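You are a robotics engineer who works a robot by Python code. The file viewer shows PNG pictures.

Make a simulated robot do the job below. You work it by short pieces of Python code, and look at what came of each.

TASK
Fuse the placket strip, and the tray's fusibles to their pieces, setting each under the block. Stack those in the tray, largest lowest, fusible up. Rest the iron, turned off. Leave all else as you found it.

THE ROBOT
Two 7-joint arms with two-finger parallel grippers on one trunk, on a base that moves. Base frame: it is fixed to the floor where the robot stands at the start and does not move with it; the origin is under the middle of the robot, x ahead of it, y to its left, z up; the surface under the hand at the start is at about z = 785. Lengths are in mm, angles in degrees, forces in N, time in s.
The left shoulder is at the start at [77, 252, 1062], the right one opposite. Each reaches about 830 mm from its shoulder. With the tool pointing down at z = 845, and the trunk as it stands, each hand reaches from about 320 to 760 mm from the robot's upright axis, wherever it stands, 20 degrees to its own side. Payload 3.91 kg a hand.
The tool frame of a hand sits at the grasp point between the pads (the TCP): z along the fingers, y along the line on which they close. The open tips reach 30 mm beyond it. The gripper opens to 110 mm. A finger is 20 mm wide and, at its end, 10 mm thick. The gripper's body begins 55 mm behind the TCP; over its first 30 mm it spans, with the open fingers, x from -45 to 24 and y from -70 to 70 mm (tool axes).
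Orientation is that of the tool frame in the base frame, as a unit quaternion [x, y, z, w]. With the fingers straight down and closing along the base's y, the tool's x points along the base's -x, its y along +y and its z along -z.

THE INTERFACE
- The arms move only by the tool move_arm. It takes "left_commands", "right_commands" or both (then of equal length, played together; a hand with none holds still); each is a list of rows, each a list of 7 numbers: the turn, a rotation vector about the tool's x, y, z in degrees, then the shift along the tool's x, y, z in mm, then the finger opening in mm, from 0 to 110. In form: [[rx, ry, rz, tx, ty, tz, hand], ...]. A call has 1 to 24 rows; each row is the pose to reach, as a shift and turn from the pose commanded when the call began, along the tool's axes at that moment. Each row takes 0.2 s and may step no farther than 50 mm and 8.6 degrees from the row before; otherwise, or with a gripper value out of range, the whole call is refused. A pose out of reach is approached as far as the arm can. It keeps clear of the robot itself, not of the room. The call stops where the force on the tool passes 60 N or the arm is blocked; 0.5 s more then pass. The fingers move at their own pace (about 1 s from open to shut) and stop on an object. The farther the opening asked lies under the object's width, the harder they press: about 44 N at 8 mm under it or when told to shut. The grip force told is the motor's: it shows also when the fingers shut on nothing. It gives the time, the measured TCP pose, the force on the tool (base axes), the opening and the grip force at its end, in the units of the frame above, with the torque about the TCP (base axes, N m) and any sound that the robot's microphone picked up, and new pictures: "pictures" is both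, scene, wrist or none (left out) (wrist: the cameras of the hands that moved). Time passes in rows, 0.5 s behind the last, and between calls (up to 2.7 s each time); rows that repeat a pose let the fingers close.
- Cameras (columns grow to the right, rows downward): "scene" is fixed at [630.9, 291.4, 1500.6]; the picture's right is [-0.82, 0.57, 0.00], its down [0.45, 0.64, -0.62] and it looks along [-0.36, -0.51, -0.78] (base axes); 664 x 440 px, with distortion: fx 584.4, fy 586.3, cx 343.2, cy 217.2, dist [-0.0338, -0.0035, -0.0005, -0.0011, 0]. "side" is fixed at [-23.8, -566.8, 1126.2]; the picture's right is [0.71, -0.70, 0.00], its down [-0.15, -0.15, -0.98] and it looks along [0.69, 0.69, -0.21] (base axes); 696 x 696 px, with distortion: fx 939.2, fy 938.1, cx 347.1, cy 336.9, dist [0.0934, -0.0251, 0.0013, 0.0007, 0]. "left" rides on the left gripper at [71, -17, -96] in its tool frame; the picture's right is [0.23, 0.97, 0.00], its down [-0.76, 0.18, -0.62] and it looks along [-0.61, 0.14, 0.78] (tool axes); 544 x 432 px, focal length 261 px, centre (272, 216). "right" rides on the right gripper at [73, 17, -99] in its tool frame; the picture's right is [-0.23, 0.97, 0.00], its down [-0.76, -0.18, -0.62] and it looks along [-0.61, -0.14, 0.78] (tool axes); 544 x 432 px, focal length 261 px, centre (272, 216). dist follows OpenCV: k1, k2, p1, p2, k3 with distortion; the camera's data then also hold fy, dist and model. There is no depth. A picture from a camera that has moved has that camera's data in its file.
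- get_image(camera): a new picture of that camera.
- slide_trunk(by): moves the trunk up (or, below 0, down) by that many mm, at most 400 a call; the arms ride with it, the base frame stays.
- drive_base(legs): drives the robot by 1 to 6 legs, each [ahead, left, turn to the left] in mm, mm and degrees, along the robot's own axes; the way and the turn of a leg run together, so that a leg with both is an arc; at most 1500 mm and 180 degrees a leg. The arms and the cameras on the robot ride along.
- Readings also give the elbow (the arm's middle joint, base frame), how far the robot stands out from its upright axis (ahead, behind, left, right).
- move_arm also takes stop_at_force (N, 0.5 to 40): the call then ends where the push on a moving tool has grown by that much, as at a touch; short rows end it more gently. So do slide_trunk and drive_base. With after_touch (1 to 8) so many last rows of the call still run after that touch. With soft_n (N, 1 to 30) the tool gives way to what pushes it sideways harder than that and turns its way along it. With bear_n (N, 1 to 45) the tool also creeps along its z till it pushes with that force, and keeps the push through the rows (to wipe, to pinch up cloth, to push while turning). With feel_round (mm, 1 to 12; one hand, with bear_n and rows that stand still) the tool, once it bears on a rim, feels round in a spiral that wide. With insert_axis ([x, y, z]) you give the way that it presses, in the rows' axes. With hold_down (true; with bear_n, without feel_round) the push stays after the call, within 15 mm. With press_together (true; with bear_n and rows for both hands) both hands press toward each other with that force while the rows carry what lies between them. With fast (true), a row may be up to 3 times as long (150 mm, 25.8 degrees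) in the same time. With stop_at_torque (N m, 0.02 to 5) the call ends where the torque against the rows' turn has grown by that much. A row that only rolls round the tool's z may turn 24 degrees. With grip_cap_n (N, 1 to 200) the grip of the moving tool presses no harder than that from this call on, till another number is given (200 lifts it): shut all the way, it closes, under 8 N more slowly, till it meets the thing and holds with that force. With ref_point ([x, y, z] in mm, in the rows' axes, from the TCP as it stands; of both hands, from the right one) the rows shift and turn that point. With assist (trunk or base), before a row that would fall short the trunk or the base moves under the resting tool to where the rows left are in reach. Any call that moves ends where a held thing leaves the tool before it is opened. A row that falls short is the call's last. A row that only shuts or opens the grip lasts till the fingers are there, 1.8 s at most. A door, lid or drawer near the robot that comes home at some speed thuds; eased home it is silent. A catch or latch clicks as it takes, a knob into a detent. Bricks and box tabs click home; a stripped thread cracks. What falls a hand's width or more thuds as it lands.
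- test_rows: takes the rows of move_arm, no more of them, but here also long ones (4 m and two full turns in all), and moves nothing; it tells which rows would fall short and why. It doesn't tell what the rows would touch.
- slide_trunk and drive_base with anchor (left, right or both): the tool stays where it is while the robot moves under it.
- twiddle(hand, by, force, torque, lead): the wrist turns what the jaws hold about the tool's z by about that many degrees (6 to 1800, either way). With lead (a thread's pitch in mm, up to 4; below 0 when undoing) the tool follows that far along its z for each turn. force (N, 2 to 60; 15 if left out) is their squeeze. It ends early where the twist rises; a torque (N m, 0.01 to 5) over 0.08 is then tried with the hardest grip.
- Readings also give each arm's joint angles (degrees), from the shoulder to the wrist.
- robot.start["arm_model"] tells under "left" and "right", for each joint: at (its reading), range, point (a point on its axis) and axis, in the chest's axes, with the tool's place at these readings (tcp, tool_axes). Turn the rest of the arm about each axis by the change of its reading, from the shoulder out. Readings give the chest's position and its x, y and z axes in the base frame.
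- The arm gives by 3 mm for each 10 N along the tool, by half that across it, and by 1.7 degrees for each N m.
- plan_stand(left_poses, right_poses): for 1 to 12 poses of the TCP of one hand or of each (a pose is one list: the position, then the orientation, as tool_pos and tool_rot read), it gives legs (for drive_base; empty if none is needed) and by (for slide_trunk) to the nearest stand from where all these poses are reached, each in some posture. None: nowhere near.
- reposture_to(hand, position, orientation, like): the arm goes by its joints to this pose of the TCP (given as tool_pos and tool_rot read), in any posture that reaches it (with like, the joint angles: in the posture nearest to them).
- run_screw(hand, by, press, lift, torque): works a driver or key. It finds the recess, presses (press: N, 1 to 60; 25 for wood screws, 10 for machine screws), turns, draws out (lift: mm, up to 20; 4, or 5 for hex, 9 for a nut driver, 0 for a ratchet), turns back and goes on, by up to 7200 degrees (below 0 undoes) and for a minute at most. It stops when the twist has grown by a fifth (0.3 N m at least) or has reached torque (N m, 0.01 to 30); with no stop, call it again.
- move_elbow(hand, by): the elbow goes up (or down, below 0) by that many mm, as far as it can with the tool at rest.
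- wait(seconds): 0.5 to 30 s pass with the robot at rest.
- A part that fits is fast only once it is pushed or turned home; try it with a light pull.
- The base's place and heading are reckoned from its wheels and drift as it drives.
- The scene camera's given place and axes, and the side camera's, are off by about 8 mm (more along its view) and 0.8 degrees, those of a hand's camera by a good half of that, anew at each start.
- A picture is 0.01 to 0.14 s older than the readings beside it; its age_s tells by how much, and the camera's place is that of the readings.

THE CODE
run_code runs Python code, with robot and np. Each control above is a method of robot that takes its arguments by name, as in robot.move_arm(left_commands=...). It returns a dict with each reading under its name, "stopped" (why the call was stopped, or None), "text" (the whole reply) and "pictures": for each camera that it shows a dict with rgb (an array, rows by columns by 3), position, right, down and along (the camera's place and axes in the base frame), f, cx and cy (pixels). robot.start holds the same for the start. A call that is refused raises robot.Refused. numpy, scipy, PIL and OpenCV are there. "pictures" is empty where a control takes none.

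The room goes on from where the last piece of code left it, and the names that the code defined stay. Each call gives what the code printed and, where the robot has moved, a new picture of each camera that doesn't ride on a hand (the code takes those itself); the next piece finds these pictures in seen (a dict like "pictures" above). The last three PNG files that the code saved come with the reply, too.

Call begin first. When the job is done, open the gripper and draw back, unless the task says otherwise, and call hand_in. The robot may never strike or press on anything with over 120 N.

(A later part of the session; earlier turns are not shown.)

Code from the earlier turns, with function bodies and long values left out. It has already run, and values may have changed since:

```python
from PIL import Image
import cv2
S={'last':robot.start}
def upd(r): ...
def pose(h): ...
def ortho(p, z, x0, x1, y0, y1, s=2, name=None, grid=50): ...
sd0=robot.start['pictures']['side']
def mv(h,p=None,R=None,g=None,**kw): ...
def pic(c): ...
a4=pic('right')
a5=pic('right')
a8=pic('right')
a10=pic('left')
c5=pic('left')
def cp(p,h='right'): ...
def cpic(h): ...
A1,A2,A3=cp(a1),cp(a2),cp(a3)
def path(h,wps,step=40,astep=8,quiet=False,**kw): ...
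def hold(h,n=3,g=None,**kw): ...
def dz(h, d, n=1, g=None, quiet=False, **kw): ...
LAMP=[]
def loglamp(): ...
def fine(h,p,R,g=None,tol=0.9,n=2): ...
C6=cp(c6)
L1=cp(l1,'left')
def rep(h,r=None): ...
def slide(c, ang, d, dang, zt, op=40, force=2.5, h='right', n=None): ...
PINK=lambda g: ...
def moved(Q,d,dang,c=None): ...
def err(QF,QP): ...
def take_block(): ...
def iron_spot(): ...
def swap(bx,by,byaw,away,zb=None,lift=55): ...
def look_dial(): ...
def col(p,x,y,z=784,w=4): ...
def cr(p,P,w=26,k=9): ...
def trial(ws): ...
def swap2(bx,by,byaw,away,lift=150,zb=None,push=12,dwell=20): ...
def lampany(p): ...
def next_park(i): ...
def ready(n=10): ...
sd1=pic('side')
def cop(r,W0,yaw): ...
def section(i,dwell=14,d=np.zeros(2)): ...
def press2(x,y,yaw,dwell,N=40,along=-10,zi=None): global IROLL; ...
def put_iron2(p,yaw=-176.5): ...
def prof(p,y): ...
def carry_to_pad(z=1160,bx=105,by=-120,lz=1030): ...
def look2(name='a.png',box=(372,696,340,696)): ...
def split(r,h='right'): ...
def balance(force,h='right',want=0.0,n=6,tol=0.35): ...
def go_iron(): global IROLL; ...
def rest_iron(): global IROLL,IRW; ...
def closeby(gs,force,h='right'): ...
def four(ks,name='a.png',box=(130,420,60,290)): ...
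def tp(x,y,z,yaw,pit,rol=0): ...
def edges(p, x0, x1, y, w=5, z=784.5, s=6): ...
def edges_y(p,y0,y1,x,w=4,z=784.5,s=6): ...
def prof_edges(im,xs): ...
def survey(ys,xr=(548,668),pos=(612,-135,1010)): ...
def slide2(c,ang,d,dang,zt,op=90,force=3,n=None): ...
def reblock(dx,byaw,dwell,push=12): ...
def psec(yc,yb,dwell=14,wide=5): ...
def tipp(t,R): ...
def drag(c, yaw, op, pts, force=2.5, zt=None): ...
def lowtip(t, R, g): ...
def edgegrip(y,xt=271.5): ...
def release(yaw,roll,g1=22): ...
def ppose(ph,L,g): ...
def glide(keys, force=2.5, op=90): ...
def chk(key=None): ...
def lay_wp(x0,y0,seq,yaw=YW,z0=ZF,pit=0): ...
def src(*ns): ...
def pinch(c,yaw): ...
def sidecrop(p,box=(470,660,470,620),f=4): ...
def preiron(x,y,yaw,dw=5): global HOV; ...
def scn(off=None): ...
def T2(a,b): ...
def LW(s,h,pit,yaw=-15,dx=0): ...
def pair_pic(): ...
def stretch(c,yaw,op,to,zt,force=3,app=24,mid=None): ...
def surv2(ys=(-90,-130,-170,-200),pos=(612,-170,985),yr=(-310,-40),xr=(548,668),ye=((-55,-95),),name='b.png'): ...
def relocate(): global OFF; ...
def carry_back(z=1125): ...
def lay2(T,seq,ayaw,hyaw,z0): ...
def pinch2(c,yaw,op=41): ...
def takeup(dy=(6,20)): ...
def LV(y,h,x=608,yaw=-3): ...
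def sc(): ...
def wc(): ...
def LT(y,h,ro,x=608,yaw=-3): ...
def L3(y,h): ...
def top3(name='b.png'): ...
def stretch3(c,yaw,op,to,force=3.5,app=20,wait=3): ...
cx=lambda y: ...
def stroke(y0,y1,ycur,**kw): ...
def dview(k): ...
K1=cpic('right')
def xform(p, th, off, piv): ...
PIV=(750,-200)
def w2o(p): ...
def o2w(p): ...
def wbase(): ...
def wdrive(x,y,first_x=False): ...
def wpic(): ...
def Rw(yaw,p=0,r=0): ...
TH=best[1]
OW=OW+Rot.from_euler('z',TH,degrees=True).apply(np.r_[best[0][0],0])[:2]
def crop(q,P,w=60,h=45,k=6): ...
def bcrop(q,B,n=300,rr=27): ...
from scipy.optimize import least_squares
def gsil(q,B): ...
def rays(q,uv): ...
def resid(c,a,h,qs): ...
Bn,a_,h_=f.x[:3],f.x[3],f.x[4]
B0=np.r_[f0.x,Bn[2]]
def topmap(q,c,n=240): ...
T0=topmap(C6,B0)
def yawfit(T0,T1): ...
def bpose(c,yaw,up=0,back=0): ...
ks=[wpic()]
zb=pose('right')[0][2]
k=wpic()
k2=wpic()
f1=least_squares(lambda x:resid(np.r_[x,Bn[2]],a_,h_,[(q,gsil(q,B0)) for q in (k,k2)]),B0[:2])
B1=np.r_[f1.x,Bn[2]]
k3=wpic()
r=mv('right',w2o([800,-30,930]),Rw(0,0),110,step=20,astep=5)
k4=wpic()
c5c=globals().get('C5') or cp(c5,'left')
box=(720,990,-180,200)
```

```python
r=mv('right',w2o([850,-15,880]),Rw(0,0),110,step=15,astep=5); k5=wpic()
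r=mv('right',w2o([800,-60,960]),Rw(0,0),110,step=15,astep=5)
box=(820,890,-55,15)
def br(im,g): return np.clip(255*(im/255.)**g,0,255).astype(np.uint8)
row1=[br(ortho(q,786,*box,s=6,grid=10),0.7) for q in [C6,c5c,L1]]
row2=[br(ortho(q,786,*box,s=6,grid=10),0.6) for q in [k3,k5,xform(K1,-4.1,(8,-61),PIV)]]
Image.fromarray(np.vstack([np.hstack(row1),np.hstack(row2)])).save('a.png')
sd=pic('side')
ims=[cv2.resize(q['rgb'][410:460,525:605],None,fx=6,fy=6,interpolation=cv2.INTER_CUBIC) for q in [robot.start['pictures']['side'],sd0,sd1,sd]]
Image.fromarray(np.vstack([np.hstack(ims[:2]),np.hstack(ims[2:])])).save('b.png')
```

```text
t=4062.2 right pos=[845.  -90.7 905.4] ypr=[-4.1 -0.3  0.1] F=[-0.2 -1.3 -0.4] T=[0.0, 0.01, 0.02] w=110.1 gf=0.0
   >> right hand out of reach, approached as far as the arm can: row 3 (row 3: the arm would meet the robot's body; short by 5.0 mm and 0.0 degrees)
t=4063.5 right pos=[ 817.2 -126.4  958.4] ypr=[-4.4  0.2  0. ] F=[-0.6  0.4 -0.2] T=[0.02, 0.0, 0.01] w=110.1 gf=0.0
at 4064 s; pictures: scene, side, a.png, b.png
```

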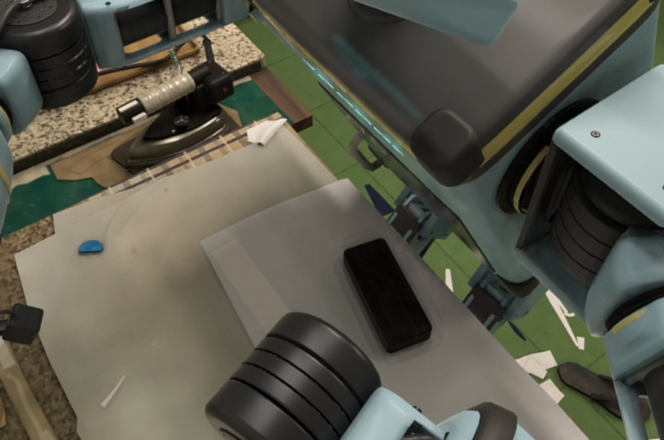

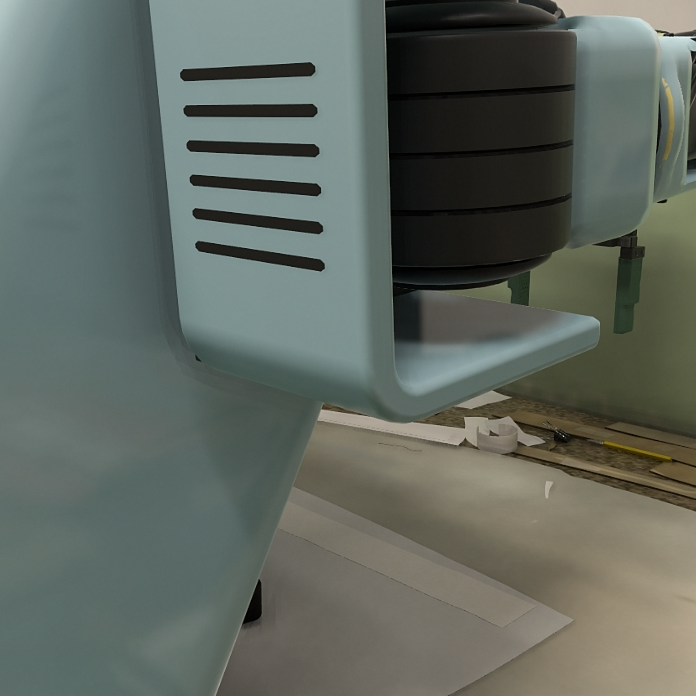

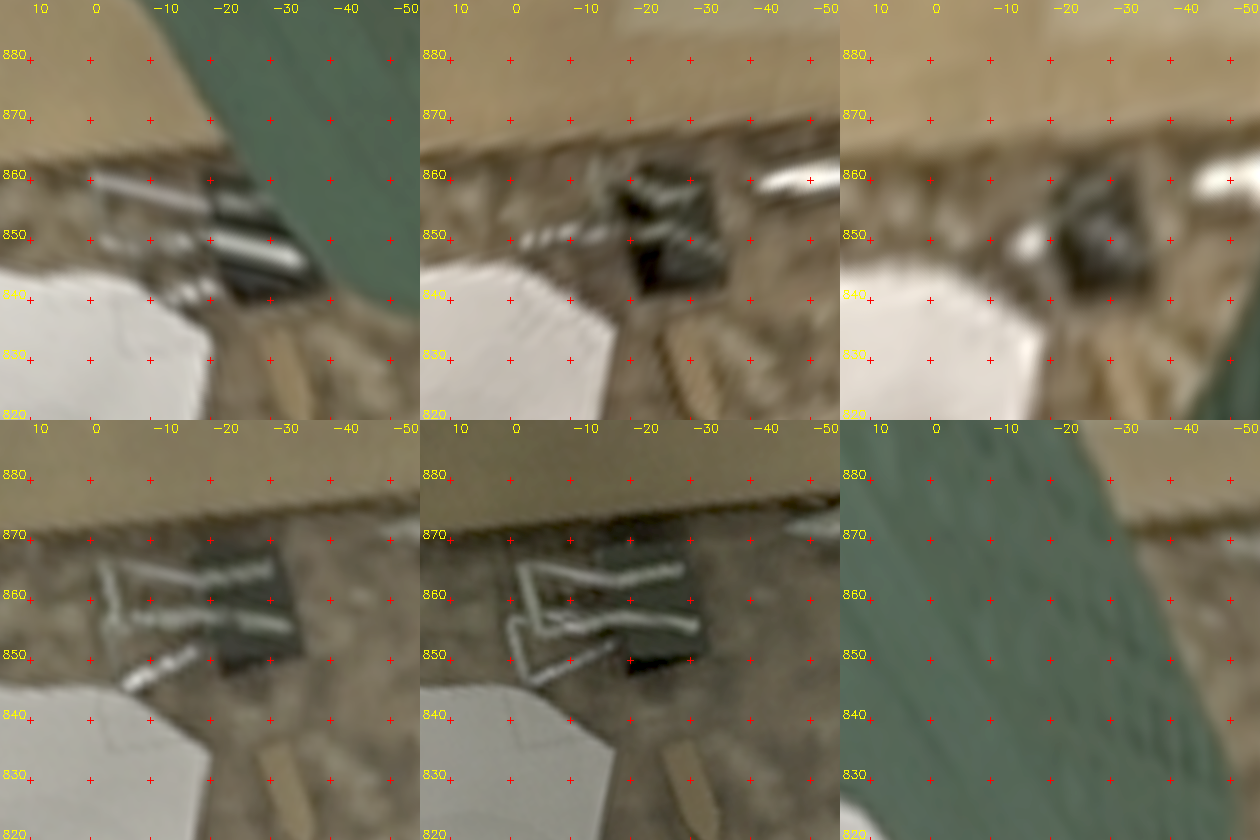

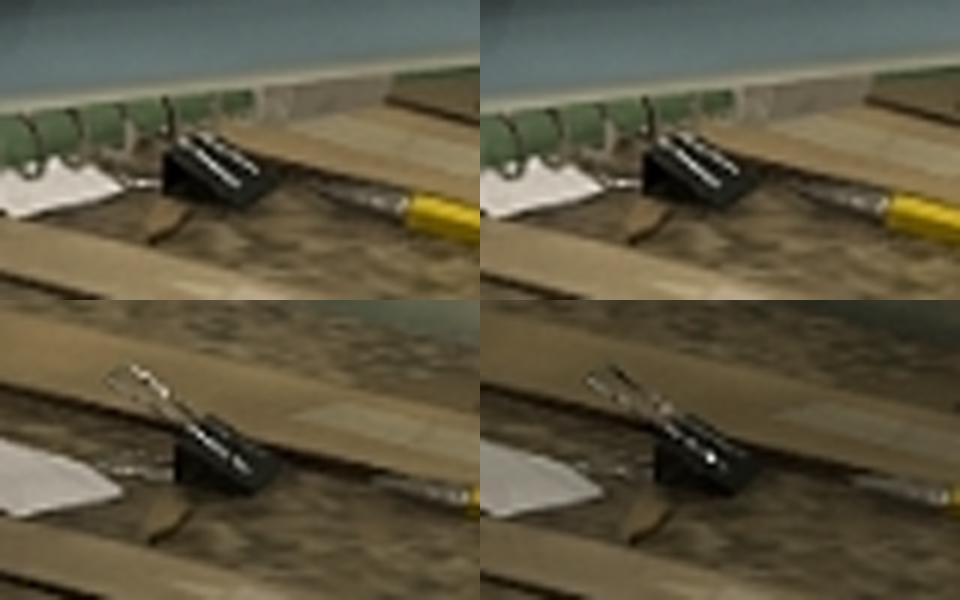

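```python
r=mv('right',w2o([700,-200,1060]),Rw(0,0),110,step=20,astep=5,quiet=True)
wdrive(20,-140,first_x=True)
r=path('right',[(w2o([500,-330,1060]),Rw(-60),110),(w2o([470,-480,1040]),Rw(-90),110)],step=25,astep=6); I1=wpic()
r=mv('right',w2o([530,-560,1040]),Rw(-90),110,step=25); I2=wpic()
r=mv('right',w2o([330,-560,1040]),Rw(-90),110,step=25); I3=wpic()
box=(280,600,-640,-420)
ims=[ortho(q,757,*box,s=1.9,grid=20) for q in [I1,I2,I3]]
Image.fromarray(np.hstack(ims)).save('a.png')
Image.fromarray(np.hstack([cv2.resize(q['rgb'][:300,80:480],None,fx=1.7,fy=1.7,interpolation=cv2.INTER_CUBIC) for q in [I2,I3]])).save('b.png')
```

```text
wbase [  23.3 -139.6    0.4] None
t=4073.0 right pos=[ 452.8 -518.8 1038.6] ypr=[-94.6   0.   -0.3] F=[-0.9  0.4 -0.7] T=[0.0, 0.0, -0.01] w=110.1 gf=0.0
t=4074.5 right pos=[ 510.2 -606.3 1038.4] ypr=[-93.9  -0.    0.2] F=[ 1. -1.  0.] T=[0.01, -0.01, 0.0] w=110.1 gf=0.1
t=4076.8 right pos=[ 310.5 -589.3 1043.2] ypr=[-94.5  -0.1   0.2] F=[0.5 0.5 0. ] T=[0.0, -0.01, 0.02] w=110.1 gf=0.0
at 4077 s; pictures: scene, side, a.png, b.png
```

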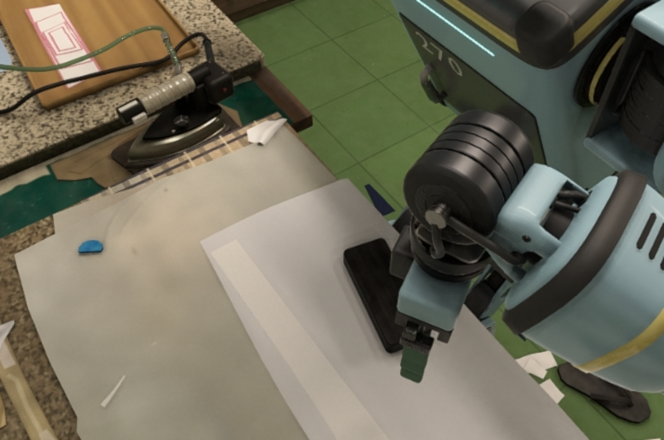

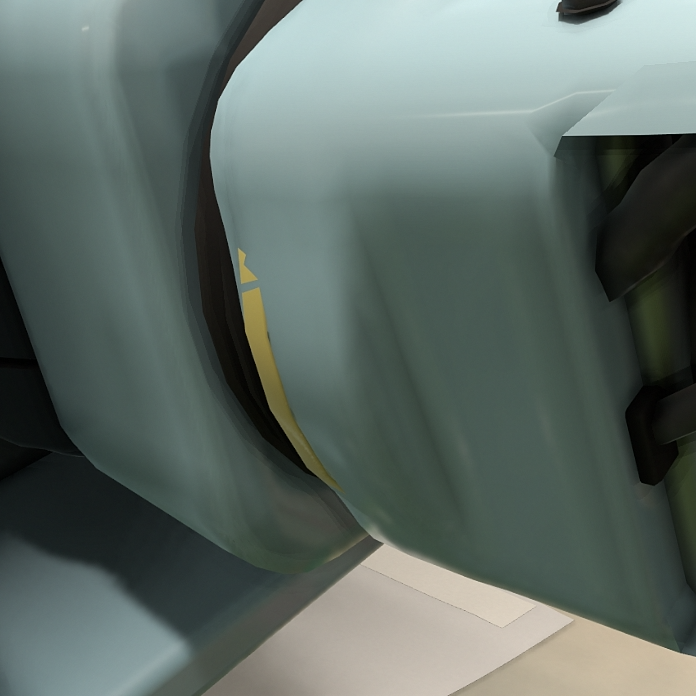

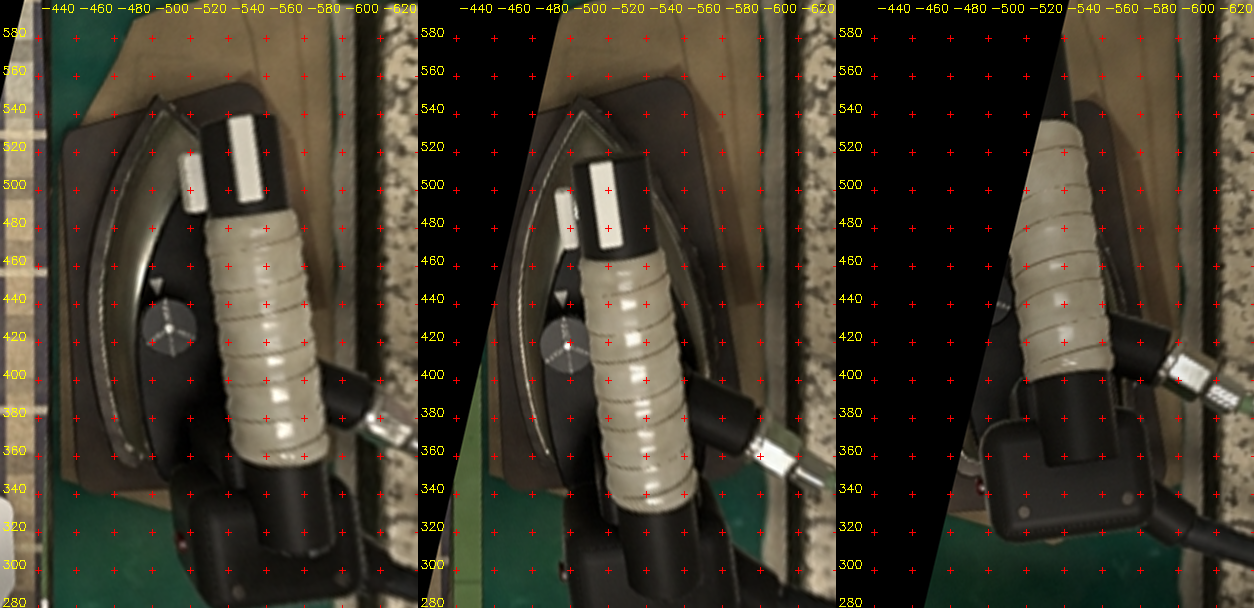

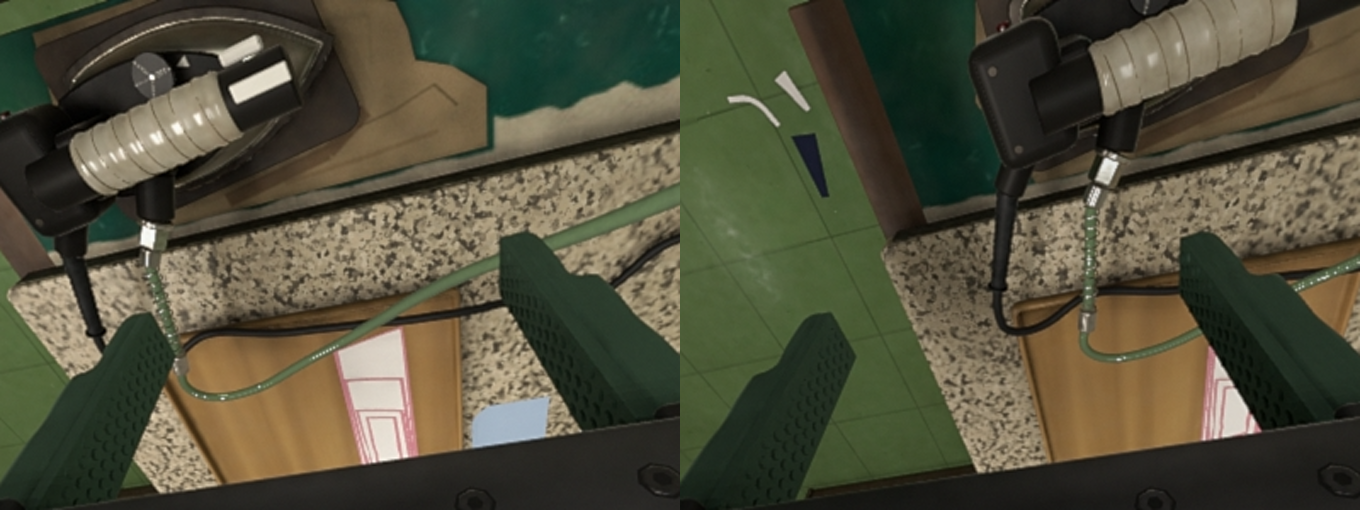

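```python
r=path('right',[(w2o([400,-540,1100]),Rw(-75,5),110),(w2o([450,-580,1130]),Rw(-70,15),110)],step=25,astep=5); J1=wpic()
r=mv('right',w2o([480,-560,1130]),Rw(-45,15),110,step=25,astep=5); J2=wpic()
box=(230,1000,-1400,-560)
old=[A3,cp(a4,'right'),cp(a5,'right'),cp(a8,'right')]
ims=[ortho(q,757,*box,s=0.52,grid=100) for q in old+[J1,J2]]
Image.fromarray(np.vstack([np.hstack(ims[:3]),np.hstack(ims[3:])])).save('a.png')
Image.fromarray(np.hstack([J1['rgb'],J2['rgb']])).save('b.png')
```

```text
t=4078.5 right pos=[ 429.4 -618.3 1127.9] ypr=[-74.1  15.   -0.4] F=[0.4 0.2 1.4] T=[0.0, -0.02, 0.01] w=110.1 gf=0.1
t=4079.9 right pos=[ 460.  -599.7 1131.1] ypr=[-49.5  15.2   0. ] F=[ 0.2 -0.3  0.4] T=[0.02, -0.03, 0.01] w=110.1 gf=0.2
at 4080 s; pictures: scene, side, a.png, b.png
```

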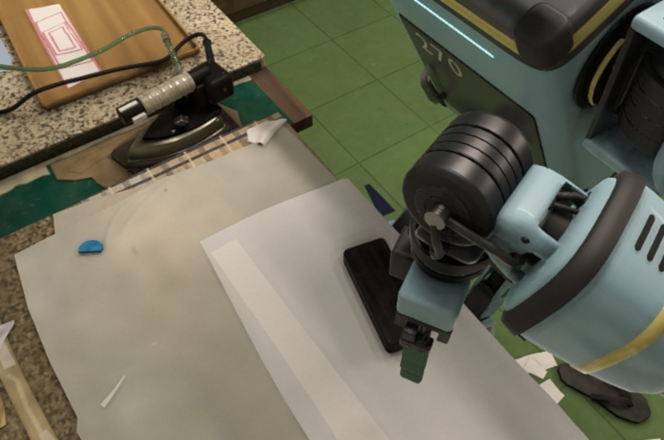

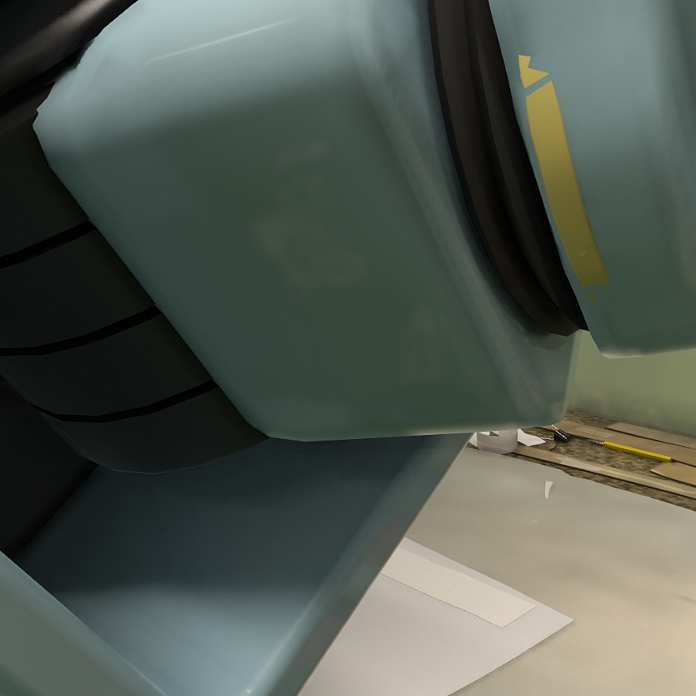

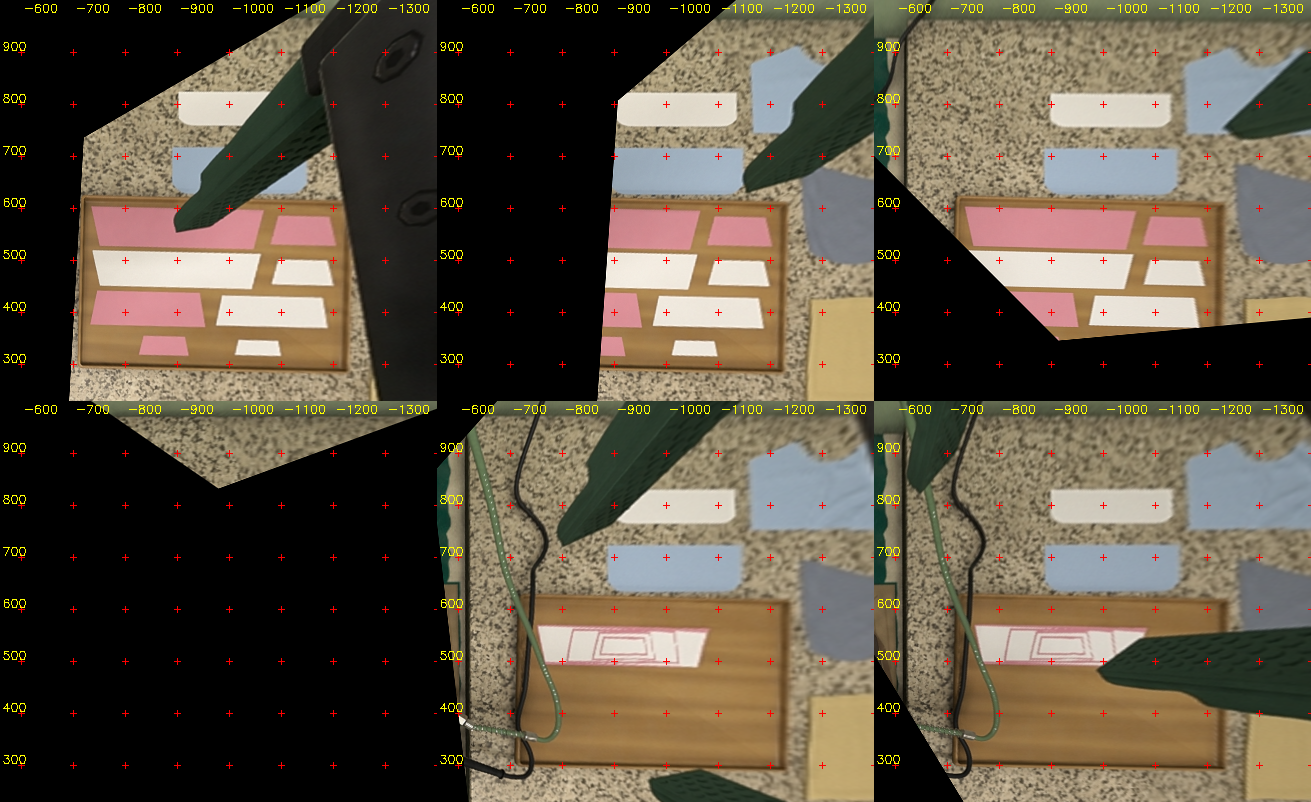

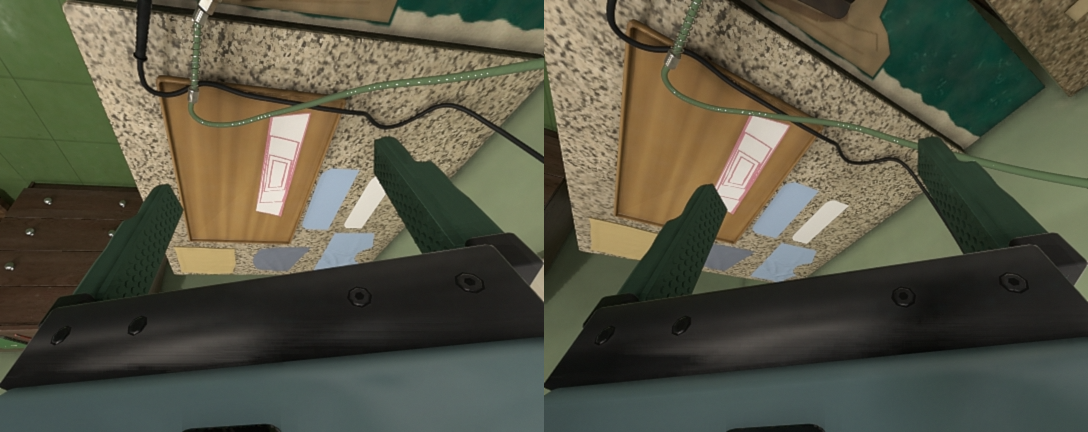

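```python
r=path('right',[(w2o([440,-480,1110]),Rw(-50,5),110),(w2o([430,-360,1080]),Rw(-30,0),110)],step=25,astep=6)
wdrive(0,0)
b=S['last']['robot x, y, heading']
r=mv('left',w2o([480,160,1150]),Rw(0,0),110,step=25,astep=6); hold('left',2,110,grip_cap_n=200)
LL=xform(cpic('left'),TH,OW,PIV)
r=mv('left',w2o([560,300,1130]),Rw(10,10),110,step=25,astep=6); LL2=xform(cpic('left'),TH,OW,PIV)
box=(240,990,-320,750)
old=[L1,cp(a10,'left')]
ims=[ortho(q,784,*box,s=0.6,grid=100) for q in old+[LL,LL2]]
Image.fromarray(np.vstack([np.hstack(ims[:2]),np.hstack(ims[2:])])).save('a.png')
print([(t,v) for t,v in LAMP][-25:])
```

```text
t=4082.2 right pos=[ 423.1 -399.3 1079.1] ypr=[-34.3  -0.    0.1] F=[-0.9  0.4  0. ] T=[0.01, 0.01, 0.0] w=110.1 gf=0.1
wbase [0.4 0.5 0.3] None
t=4087.6 left pos=[ 512.2  116.3 1150.2] ypr=[-4.4 -0.   0.3] F=[ 0.   0.3 -0.1] T=[0.0, 0.0, 0.05] w=109.8 gf=0.1
t=4088.1 left pos=[ 512.9  115.4 1149.7] ypr=[-4.5  0.1  0.3] F=[ 0.   0.2 -0.6] T=[-0.02, -0.01, 0.01] w=109.8 gf=0.1
t=4090.0 left pos=[ 604.2  251.8 1128.1] ypr=[ 5.9  9.8 -0.2] F=[-0.2  0.2 -0.8] T=[-0.01, -0.01, -0.03] w=109.8 gf=0.1
[(199.1, (104, 250)), (202.1, (104, 249)), (205.1, (104, 250)), (208.1, (105, 250)), (211.1, (105, 250)), (214.1, (103, 251)), (217.1, (103, 250)), (220.1, (103, 249)), (223.1, (103, 250)), (226.1, (104, 251)), (229.1, (104, 250)), (232.1, (35, 111)), (578.3, (31, 129)), (720.5, (31, 124)), (831.7, (105, 252)), (834.3, (104, 251)), (838.3, (103, 250)), (851.2, (34, 123)), (854.2, (33, 123)), (924.0, (26, 150)), (1020.7, (33, 106)), (1035.0, (33, 108)), (1668.1, (101, 250)), (3811.7, (29, 129)), (3881.7, (32, 130))]
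at 4090 s; pictures: scene, side, a.png
```

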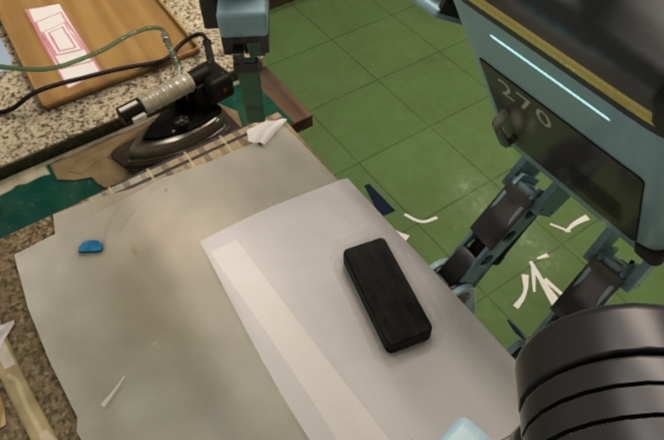

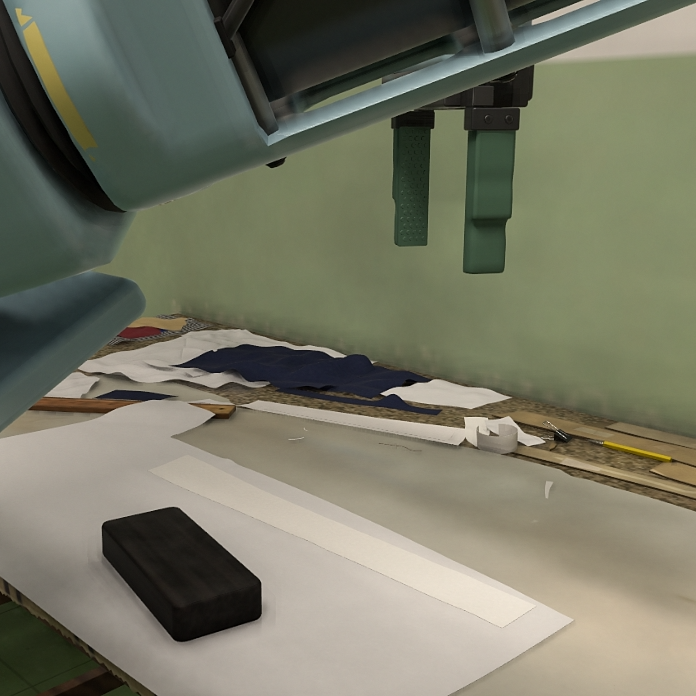

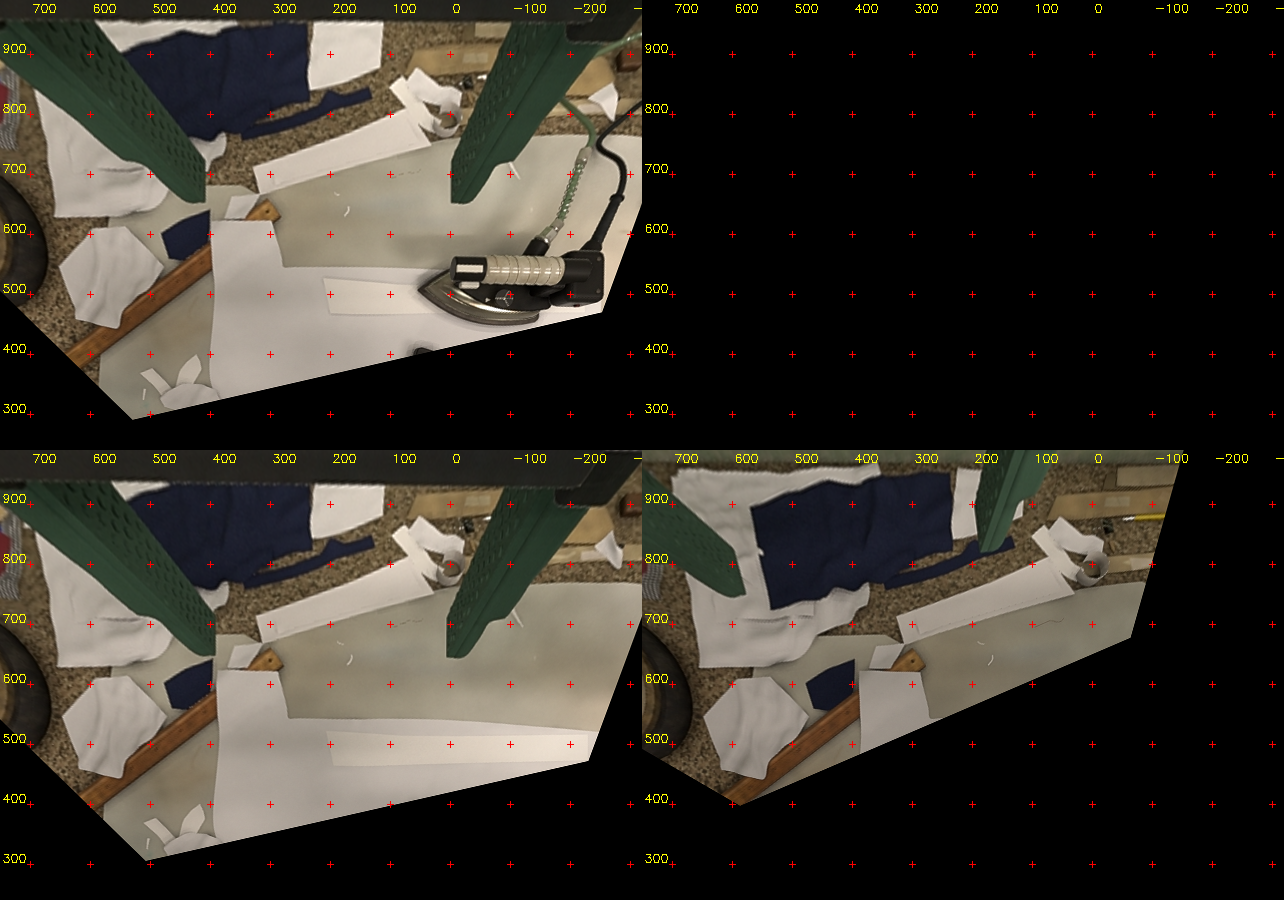

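```python
mv('left',w2o([400,250,1060]),Rw(-30,0),110,step=25,astep=6)
mv('right',w2o([380,-270,1080]),Rw(-10,0),110,step=25,astep=6)
drive=wdrive(-80,0)
log=[]
for i in range(22):
    upd(robot.wait(seconds=8)); log.append((loglamp()[1][0],lampany(pic('scene'))))
print(log)
r=upd(robot.wait(seconds=0.5)); rep('left',r); rep('right',r)
Image.fromarray(cv2.resize(pic('scene')['rgb'][0:200,0:330],None,fx=3.5,fy=3.5,interpolation=cv2.INTER_CUBIC)).save('a.png')
```

```text
t=4091.9 left pos=[ 439.8  211.9 1060.4] ypr=[-34.3   0.2   0.3] F=[ 0.7 -0.4  0.4] T=[0.0, -0.03, 0.01] w=109.8 gf=0.0
t=4093.2 right pos=[ 381.9 -303.5 1079.8] ypr=[-14.    0.1   0.1] F=[-0.1  0.2 -0.6] T=[-0.05, 0.01, 0.07] w=110.1 gf=0.0
wbase [-83.9  -1.    0.5] None
[(35, 0), (33, 0), (34, 0), (34, 0), (34, 0), (34, 0), (34, 0), (35, 0), (34, 0), (35, 0), (34, 0), (34, 0), (35, 0), (34, 0), (34, 0), (34, 0), (34, 0), (35, 0), (33, 0), (33, 0), (34, 0), (35, 0)]
t=4271.3 left pos=[ 360.9  218.4 1061. ] ypr=[-34.2   0.1   0.1] F=[ 0.  -0.5 -0.3] T=[0.0, -0.01, 0.03] w=109.8 gf=0.0
t=4271.3 right pos=[ 302.6 -297.7 1077.5] ypr=[-14.3  -0.1  -0. ] F=[0.5 0.5 0.5] T=[0.02, 0.0, -0.02] w=110.1 gf=0.1
at 4271 s; pictures: scene, side, a.png
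```

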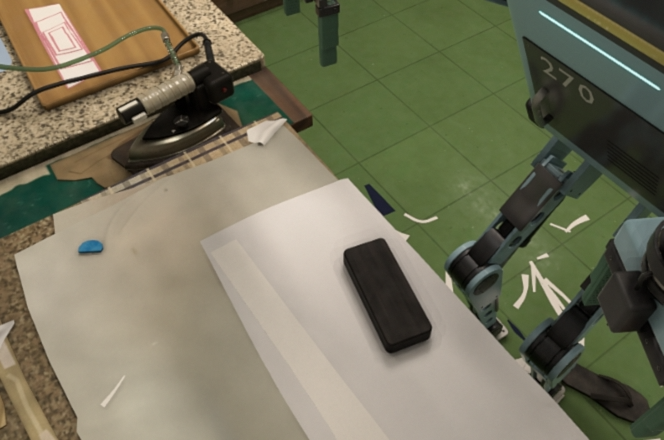

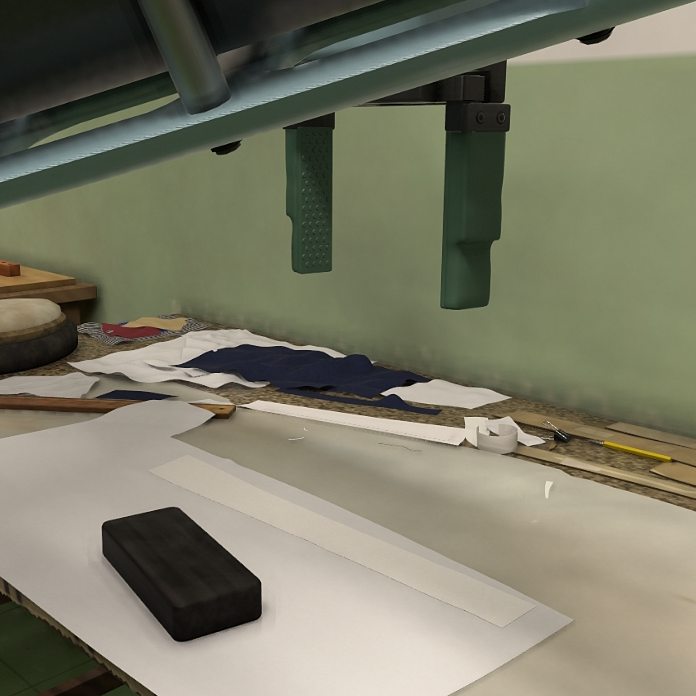

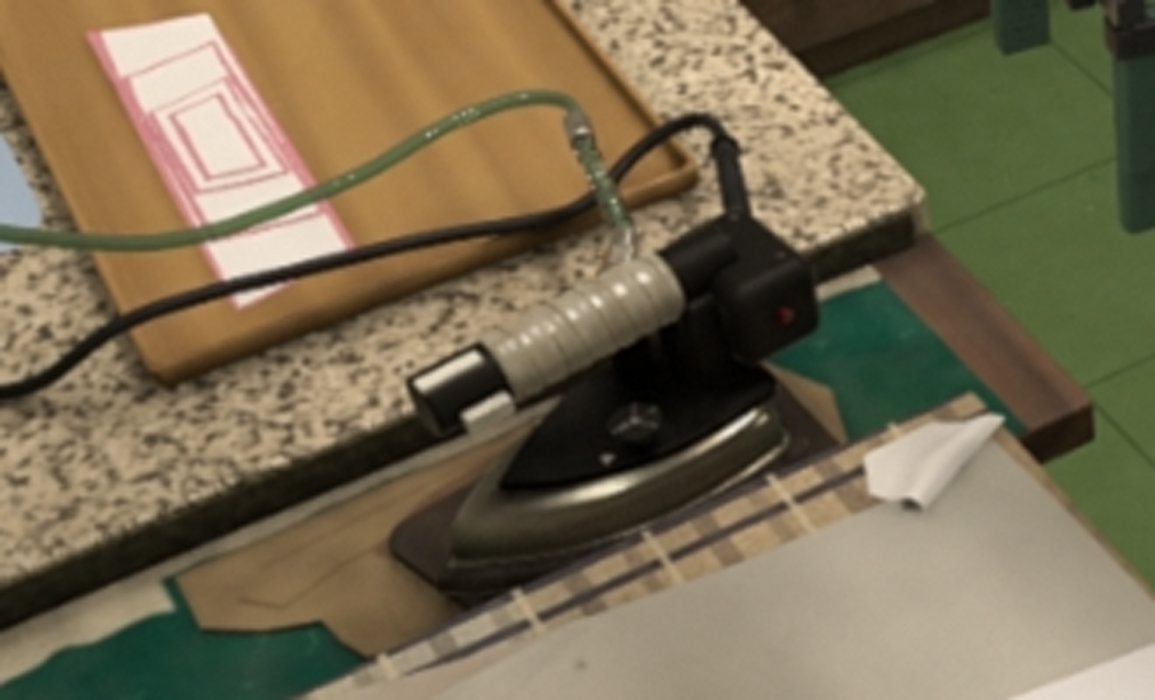

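Request:
hand_in()

```text
Handed in.
```

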